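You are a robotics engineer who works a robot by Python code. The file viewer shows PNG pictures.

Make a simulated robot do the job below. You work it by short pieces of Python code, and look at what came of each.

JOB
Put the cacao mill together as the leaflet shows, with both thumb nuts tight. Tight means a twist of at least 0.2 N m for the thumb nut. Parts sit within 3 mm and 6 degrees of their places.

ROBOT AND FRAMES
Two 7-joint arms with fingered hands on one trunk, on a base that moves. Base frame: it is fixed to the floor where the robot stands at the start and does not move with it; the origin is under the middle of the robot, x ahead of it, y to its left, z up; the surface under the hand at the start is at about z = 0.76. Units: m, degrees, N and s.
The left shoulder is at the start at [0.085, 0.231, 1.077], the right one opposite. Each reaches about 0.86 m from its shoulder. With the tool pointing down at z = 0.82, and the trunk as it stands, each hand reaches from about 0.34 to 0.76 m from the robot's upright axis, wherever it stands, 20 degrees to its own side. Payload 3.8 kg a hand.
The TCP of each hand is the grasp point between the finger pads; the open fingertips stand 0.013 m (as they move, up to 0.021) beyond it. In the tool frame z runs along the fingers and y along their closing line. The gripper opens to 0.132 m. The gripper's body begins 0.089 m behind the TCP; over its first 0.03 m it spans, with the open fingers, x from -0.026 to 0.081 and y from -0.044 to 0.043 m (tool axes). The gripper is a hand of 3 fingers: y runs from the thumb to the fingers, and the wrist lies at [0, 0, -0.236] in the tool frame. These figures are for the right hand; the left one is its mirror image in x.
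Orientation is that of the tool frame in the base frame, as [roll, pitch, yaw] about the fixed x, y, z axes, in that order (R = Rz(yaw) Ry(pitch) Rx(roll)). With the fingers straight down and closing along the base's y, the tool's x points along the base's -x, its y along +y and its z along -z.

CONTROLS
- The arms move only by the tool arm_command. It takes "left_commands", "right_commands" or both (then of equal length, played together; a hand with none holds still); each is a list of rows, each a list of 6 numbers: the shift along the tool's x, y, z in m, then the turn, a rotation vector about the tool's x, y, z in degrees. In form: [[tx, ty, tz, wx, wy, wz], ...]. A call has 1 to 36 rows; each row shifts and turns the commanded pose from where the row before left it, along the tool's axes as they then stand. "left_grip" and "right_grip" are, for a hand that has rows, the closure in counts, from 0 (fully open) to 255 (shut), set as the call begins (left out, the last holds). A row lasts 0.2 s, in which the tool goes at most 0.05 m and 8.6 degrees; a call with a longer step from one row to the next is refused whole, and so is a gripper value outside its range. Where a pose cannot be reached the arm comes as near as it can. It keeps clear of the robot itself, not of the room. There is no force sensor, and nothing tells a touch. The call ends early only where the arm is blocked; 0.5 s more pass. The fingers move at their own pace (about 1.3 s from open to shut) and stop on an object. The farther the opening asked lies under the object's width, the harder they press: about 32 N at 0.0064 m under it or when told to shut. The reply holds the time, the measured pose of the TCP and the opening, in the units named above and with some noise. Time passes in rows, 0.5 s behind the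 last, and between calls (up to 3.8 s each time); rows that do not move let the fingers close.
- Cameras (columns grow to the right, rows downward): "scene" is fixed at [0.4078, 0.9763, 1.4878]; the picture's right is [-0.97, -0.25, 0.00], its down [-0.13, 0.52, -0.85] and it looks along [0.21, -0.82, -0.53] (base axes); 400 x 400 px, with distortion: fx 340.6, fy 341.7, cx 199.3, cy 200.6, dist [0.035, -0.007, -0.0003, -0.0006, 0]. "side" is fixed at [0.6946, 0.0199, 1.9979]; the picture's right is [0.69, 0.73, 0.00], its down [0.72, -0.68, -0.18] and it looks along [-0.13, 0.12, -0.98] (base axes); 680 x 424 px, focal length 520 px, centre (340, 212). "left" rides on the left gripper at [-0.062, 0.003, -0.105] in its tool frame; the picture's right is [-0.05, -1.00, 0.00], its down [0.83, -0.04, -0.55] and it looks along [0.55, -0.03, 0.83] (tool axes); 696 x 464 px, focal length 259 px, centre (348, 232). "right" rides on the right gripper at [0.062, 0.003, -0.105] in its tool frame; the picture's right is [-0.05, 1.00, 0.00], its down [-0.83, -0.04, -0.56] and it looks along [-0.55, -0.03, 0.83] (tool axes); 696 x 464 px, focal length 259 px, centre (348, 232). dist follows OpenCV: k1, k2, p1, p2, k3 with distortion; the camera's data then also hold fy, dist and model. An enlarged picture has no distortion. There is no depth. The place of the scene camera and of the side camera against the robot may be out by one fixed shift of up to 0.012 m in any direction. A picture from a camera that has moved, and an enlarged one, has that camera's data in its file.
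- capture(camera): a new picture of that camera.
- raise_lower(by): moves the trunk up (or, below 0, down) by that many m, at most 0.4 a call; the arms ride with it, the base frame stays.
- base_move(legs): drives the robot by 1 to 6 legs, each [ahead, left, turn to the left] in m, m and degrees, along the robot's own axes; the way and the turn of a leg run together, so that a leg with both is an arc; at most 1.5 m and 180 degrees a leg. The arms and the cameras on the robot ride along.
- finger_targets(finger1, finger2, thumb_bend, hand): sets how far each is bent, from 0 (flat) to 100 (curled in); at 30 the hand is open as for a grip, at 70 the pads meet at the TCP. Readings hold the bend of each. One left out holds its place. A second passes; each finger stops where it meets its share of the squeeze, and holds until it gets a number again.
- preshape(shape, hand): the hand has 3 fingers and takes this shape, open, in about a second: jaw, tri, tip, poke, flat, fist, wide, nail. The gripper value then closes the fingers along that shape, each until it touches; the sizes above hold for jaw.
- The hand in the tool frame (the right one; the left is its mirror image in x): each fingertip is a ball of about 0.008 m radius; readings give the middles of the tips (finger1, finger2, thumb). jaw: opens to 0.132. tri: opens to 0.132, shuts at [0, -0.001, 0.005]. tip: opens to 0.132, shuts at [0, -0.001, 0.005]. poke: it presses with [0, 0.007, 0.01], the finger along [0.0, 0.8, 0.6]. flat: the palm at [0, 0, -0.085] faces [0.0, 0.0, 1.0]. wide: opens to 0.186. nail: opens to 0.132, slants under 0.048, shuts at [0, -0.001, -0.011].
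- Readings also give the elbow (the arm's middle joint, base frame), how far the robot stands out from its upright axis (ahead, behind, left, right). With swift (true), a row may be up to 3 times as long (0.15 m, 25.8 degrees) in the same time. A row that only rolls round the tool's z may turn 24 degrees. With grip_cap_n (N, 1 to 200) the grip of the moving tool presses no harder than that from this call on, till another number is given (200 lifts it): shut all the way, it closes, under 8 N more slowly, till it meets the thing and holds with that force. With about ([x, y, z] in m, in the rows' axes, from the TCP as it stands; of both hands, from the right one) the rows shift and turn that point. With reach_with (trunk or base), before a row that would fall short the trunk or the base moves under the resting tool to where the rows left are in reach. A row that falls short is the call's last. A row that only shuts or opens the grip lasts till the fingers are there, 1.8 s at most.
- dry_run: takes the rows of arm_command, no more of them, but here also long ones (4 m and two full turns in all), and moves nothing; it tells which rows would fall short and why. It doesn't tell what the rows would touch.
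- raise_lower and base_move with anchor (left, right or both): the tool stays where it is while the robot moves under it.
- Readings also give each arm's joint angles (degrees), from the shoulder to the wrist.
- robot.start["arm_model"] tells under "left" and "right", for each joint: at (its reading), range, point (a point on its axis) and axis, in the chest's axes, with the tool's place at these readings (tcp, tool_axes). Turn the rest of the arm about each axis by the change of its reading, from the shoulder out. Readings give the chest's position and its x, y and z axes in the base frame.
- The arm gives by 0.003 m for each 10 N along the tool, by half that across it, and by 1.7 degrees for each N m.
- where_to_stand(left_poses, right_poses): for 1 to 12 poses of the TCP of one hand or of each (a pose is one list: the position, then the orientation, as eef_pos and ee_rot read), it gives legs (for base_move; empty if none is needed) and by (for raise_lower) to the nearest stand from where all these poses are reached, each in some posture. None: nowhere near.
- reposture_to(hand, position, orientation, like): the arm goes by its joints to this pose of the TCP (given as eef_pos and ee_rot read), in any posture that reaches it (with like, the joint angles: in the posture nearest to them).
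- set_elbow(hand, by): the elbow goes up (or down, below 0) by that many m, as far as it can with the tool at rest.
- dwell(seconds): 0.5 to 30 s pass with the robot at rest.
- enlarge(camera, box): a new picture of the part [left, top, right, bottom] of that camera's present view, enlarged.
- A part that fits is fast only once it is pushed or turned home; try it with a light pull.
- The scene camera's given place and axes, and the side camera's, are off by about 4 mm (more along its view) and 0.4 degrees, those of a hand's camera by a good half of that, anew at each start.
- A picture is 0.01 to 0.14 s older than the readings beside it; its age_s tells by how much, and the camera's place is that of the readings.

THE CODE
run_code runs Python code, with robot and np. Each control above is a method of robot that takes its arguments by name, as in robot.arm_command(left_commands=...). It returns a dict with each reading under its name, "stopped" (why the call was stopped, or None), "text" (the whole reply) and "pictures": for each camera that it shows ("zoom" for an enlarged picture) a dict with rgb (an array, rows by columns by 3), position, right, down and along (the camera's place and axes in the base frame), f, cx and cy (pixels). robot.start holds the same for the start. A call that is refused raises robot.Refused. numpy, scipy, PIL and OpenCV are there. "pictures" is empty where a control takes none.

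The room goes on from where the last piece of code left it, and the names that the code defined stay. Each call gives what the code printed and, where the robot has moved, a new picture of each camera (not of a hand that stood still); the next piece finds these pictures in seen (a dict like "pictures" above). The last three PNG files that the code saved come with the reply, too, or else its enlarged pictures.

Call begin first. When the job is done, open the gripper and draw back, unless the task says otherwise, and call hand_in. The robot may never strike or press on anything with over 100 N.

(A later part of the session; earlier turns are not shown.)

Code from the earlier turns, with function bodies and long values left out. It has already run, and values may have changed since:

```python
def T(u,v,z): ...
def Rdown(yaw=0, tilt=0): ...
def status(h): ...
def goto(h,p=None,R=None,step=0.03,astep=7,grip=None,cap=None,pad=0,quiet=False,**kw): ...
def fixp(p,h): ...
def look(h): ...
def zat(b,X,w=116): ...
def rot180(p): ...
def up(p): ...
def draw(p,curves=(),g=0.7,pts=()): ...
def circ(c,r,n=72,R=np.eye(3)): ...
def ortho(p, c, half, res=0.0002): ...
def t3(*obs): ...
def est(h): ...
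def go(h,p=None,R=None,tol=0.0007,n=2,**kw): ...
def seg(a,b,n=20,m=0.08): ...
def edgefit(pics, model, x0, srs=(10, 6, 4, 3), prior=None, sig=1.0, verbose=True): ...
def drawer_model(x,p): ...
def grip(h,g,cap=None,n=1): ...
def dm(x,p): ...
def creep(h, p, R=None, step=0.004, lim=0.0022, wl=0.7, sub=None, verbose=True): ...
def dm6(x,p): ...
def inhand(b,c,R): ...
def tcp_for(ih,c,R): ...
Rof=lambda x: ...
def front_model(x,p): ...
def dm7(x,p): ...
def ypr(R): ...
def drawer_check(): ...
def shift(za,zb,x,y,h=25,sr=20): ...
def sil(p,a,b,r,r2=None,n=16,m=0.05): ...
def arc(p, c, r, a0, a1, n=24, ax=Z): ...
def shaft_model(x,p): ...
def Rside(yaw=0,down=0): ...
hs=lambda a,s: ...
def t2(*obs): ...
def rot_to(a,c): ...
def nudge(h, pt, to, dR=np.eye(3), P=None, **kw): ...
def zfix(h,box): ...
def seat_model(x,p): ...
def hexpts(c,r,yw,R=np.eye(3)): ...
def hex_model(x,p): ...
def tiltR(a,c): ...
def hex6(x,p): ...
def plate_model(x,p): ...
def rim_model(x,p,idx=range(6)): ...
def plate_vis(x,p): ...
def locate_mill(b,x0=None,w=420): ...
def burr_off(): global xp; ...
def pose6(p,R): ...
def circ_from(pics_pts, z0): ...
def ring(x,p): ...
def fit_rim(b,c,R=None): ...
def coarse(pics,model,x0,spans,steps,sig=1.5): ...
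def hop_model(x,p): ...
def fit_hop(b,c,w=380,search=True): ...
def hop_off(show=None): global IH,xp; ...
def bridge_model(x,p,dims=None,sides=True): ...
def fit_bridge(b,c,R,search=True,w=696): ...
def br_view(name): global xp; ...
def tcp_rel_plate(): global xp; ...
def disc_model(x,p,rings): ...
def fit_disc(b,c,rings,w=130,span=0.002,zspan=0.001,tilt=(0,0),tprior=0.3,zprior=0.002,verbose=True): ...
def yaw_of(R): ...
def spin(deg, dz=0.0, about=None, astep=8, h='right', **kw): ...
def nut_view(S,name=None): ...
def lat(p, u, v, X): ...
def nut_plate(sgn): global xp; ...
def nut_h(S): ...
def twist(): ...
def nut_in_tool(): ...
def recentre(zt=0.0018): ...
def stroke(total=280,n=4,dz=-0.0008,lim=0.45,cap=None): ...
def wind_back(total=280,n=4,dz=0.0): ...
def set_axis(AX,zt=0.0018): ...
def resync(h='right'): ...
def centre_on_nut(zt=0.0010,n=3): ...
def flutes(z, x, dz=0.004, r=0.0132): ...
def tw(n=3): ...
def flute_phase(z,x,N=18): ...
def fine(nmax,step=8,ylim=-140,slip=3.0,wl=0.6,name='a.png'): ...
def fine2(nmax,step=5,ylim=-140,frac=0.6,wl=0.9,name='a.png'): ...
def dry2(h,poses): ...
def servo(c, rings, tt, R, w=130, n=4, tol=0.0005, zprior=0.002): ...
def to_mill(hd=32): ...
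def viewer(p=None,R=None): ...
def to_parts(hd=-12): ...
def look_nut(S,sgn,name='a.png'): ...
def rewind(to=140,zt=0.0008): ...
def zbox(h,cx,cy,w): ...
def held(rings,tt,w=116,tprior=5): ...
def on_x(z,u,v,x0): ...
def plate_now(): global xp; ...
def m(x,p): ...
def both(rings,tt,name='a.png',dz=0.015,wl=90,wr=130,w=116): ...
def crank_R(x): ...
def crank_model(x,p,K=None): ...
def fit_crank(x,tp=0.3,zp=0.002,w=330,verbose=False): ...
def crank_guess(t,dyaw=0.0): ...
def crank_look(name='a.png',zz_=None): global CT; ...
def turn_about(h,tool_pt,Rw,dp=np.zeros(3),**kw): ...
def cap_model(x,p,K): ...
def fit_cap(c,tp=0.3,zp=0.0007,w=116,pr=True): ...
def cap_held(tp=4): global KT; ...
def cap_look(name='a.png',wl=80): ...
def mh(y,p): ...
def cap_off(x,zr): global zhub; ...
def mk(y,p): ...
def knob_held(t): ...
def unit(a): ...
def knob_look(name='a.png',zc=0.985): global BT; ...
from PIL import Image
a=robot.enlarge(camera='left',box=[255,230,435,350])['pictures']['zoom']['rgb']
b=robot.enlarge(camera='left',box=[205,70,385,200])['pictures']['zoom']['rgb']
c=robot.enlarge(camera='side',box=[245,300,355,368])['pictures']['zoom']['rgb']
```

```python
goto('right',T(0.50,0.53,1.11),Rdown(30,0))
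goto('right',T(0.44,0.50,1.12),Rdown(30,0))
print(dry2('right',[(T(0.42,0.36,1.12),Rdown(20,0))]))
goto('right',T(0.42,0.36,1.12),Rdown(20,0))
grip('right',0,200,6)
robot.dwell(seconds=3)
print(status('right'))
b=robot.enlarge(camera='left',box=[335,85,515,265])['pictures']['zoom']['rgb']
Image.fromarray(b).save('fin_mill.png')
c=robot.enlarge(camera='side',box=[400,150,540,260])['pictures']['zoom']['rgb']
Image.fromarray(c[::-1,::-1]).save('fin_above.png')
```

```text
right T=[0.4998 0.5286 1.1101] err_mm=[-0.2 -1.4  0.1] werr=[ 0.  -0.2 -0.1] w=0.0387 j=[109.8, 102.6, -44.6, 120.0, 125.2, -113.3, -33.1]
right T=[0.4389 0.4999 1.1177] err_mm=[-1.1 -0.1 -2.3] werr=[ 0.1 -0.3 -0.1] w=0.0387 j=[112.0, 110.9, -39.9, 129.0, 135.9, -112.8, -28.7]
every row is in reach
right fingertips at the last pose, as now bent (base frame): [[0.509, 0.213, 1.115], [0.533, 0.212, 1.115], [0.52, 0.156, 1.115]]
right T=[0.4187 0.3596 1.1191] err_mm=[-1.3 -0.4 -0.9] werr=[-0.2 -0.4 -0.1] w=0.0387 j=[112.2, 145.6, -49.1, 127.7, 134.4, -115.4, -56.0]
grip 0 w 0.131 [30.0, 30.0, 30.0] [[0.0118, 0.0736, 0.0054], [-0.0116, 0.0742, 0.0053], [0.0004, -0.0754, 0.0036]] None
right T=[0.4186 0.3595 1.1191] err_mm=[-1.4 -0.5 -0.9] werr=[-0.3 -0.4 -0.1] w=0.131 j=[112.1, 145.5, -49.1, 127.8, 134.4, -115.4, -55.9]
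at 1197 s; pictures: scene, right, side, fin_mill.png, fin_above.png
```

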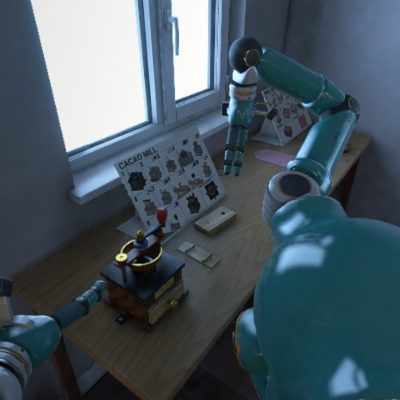

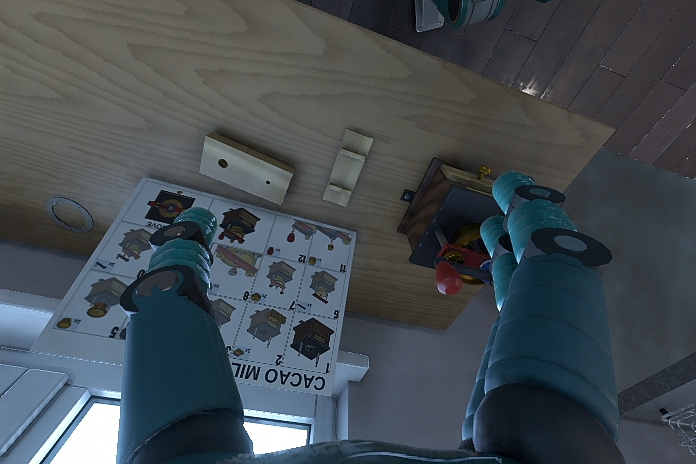

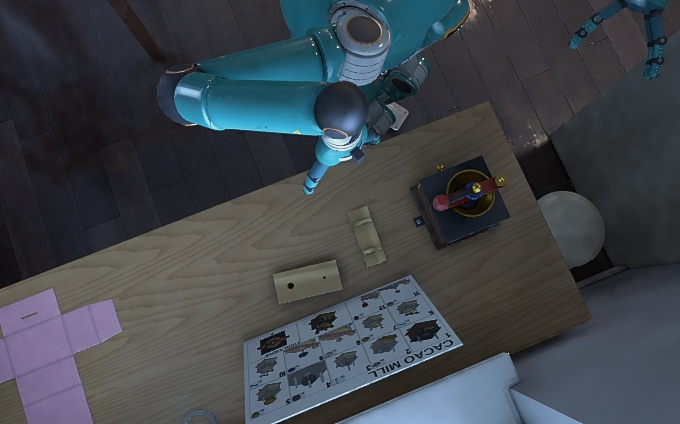

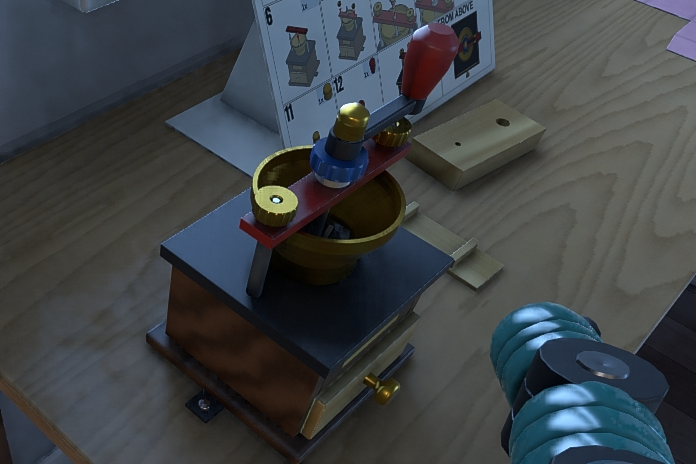

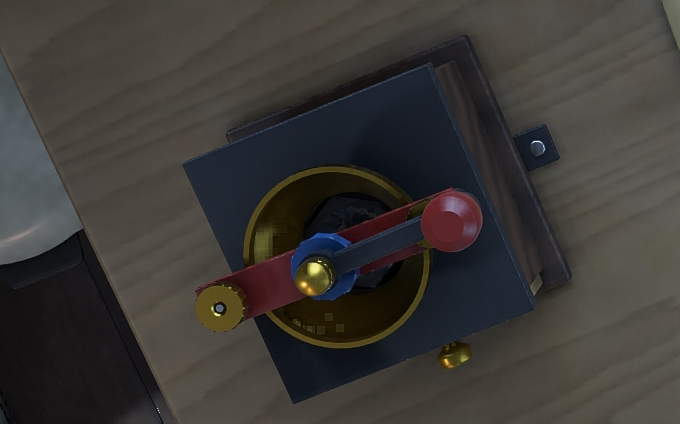

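```python
a=robot.enlarge(camera='right',box=[20,170,140,260])['pictures']['zoom']['rgb']
Image.fromarray(a).save('ring.png')
b=robot.enlarge(camera='right',box=[25,170,365,400])['pictures']['zoom']['rgb']
Image.fromarray(b[::-1,::-1]).save('leaf2.png')
p=robot.start['pictures']
print({k:v['rgb'].shape for k,v in p.items()})
Image.fromarray(p['side']['rgb']).resize((1360,848),Image.LANCZOS).save('start_side.png')
```

```text
{'scene': (400, 400, 3), 'right': (464, 696, 3), 'left': (464, 696, 3), 'side': (424, 680, 3)}
at 1197 s; pictures: ring.png, leaf2.png, start_side.png
```

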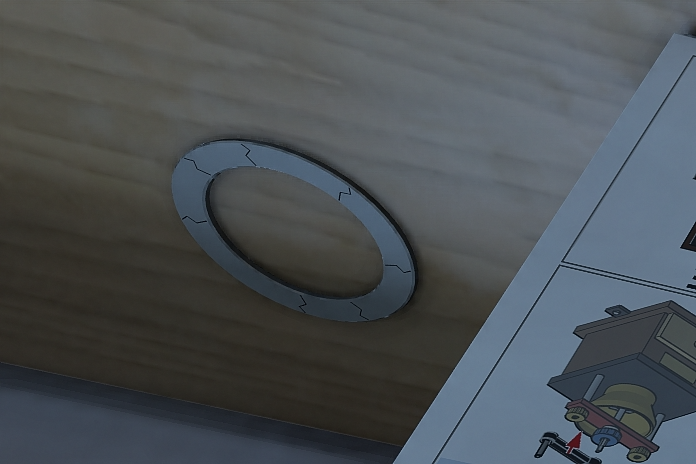

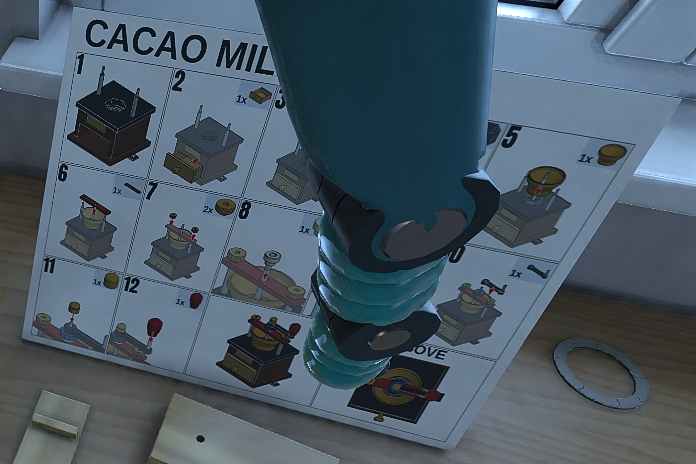

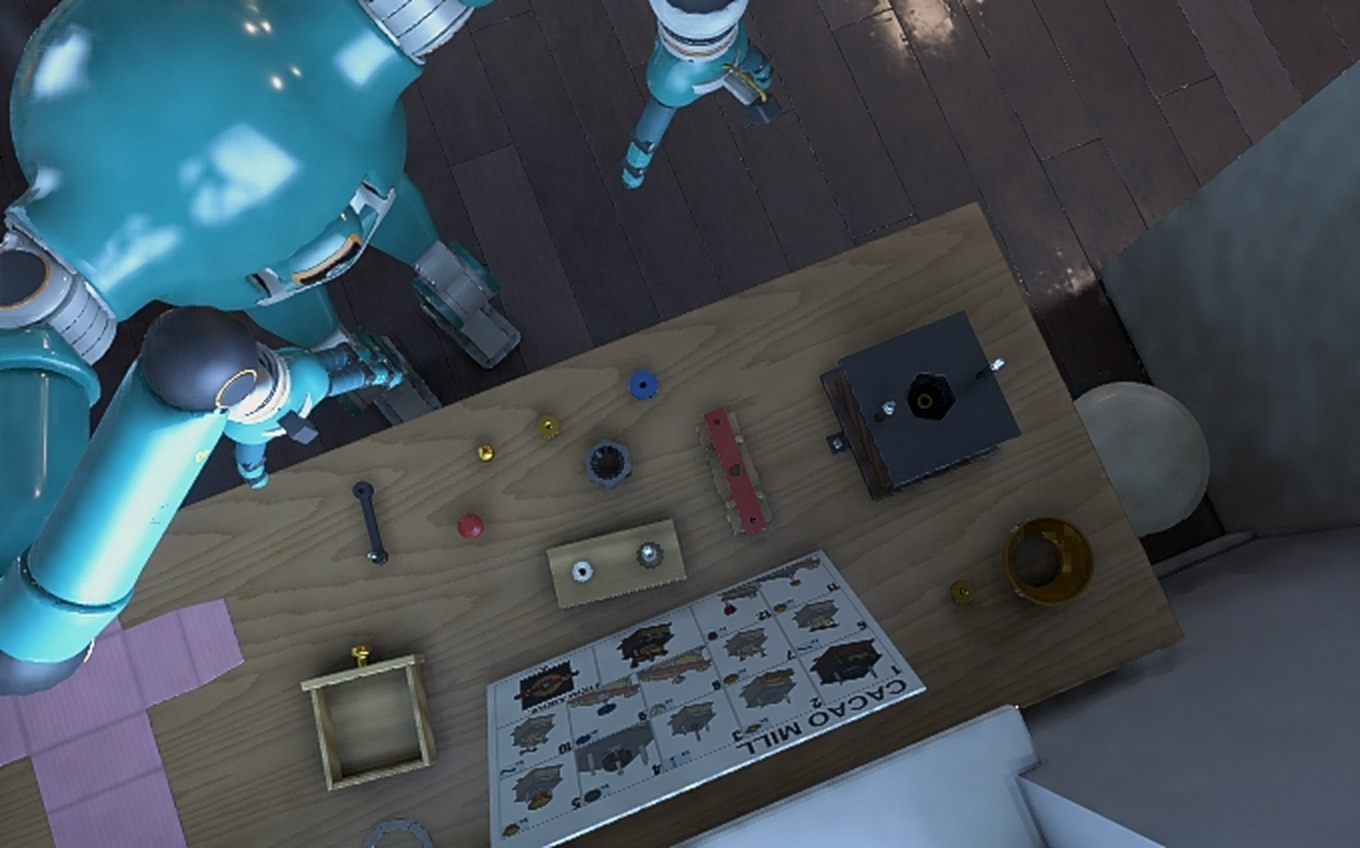

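Request:
hand_in()

```text
Handed in.
```

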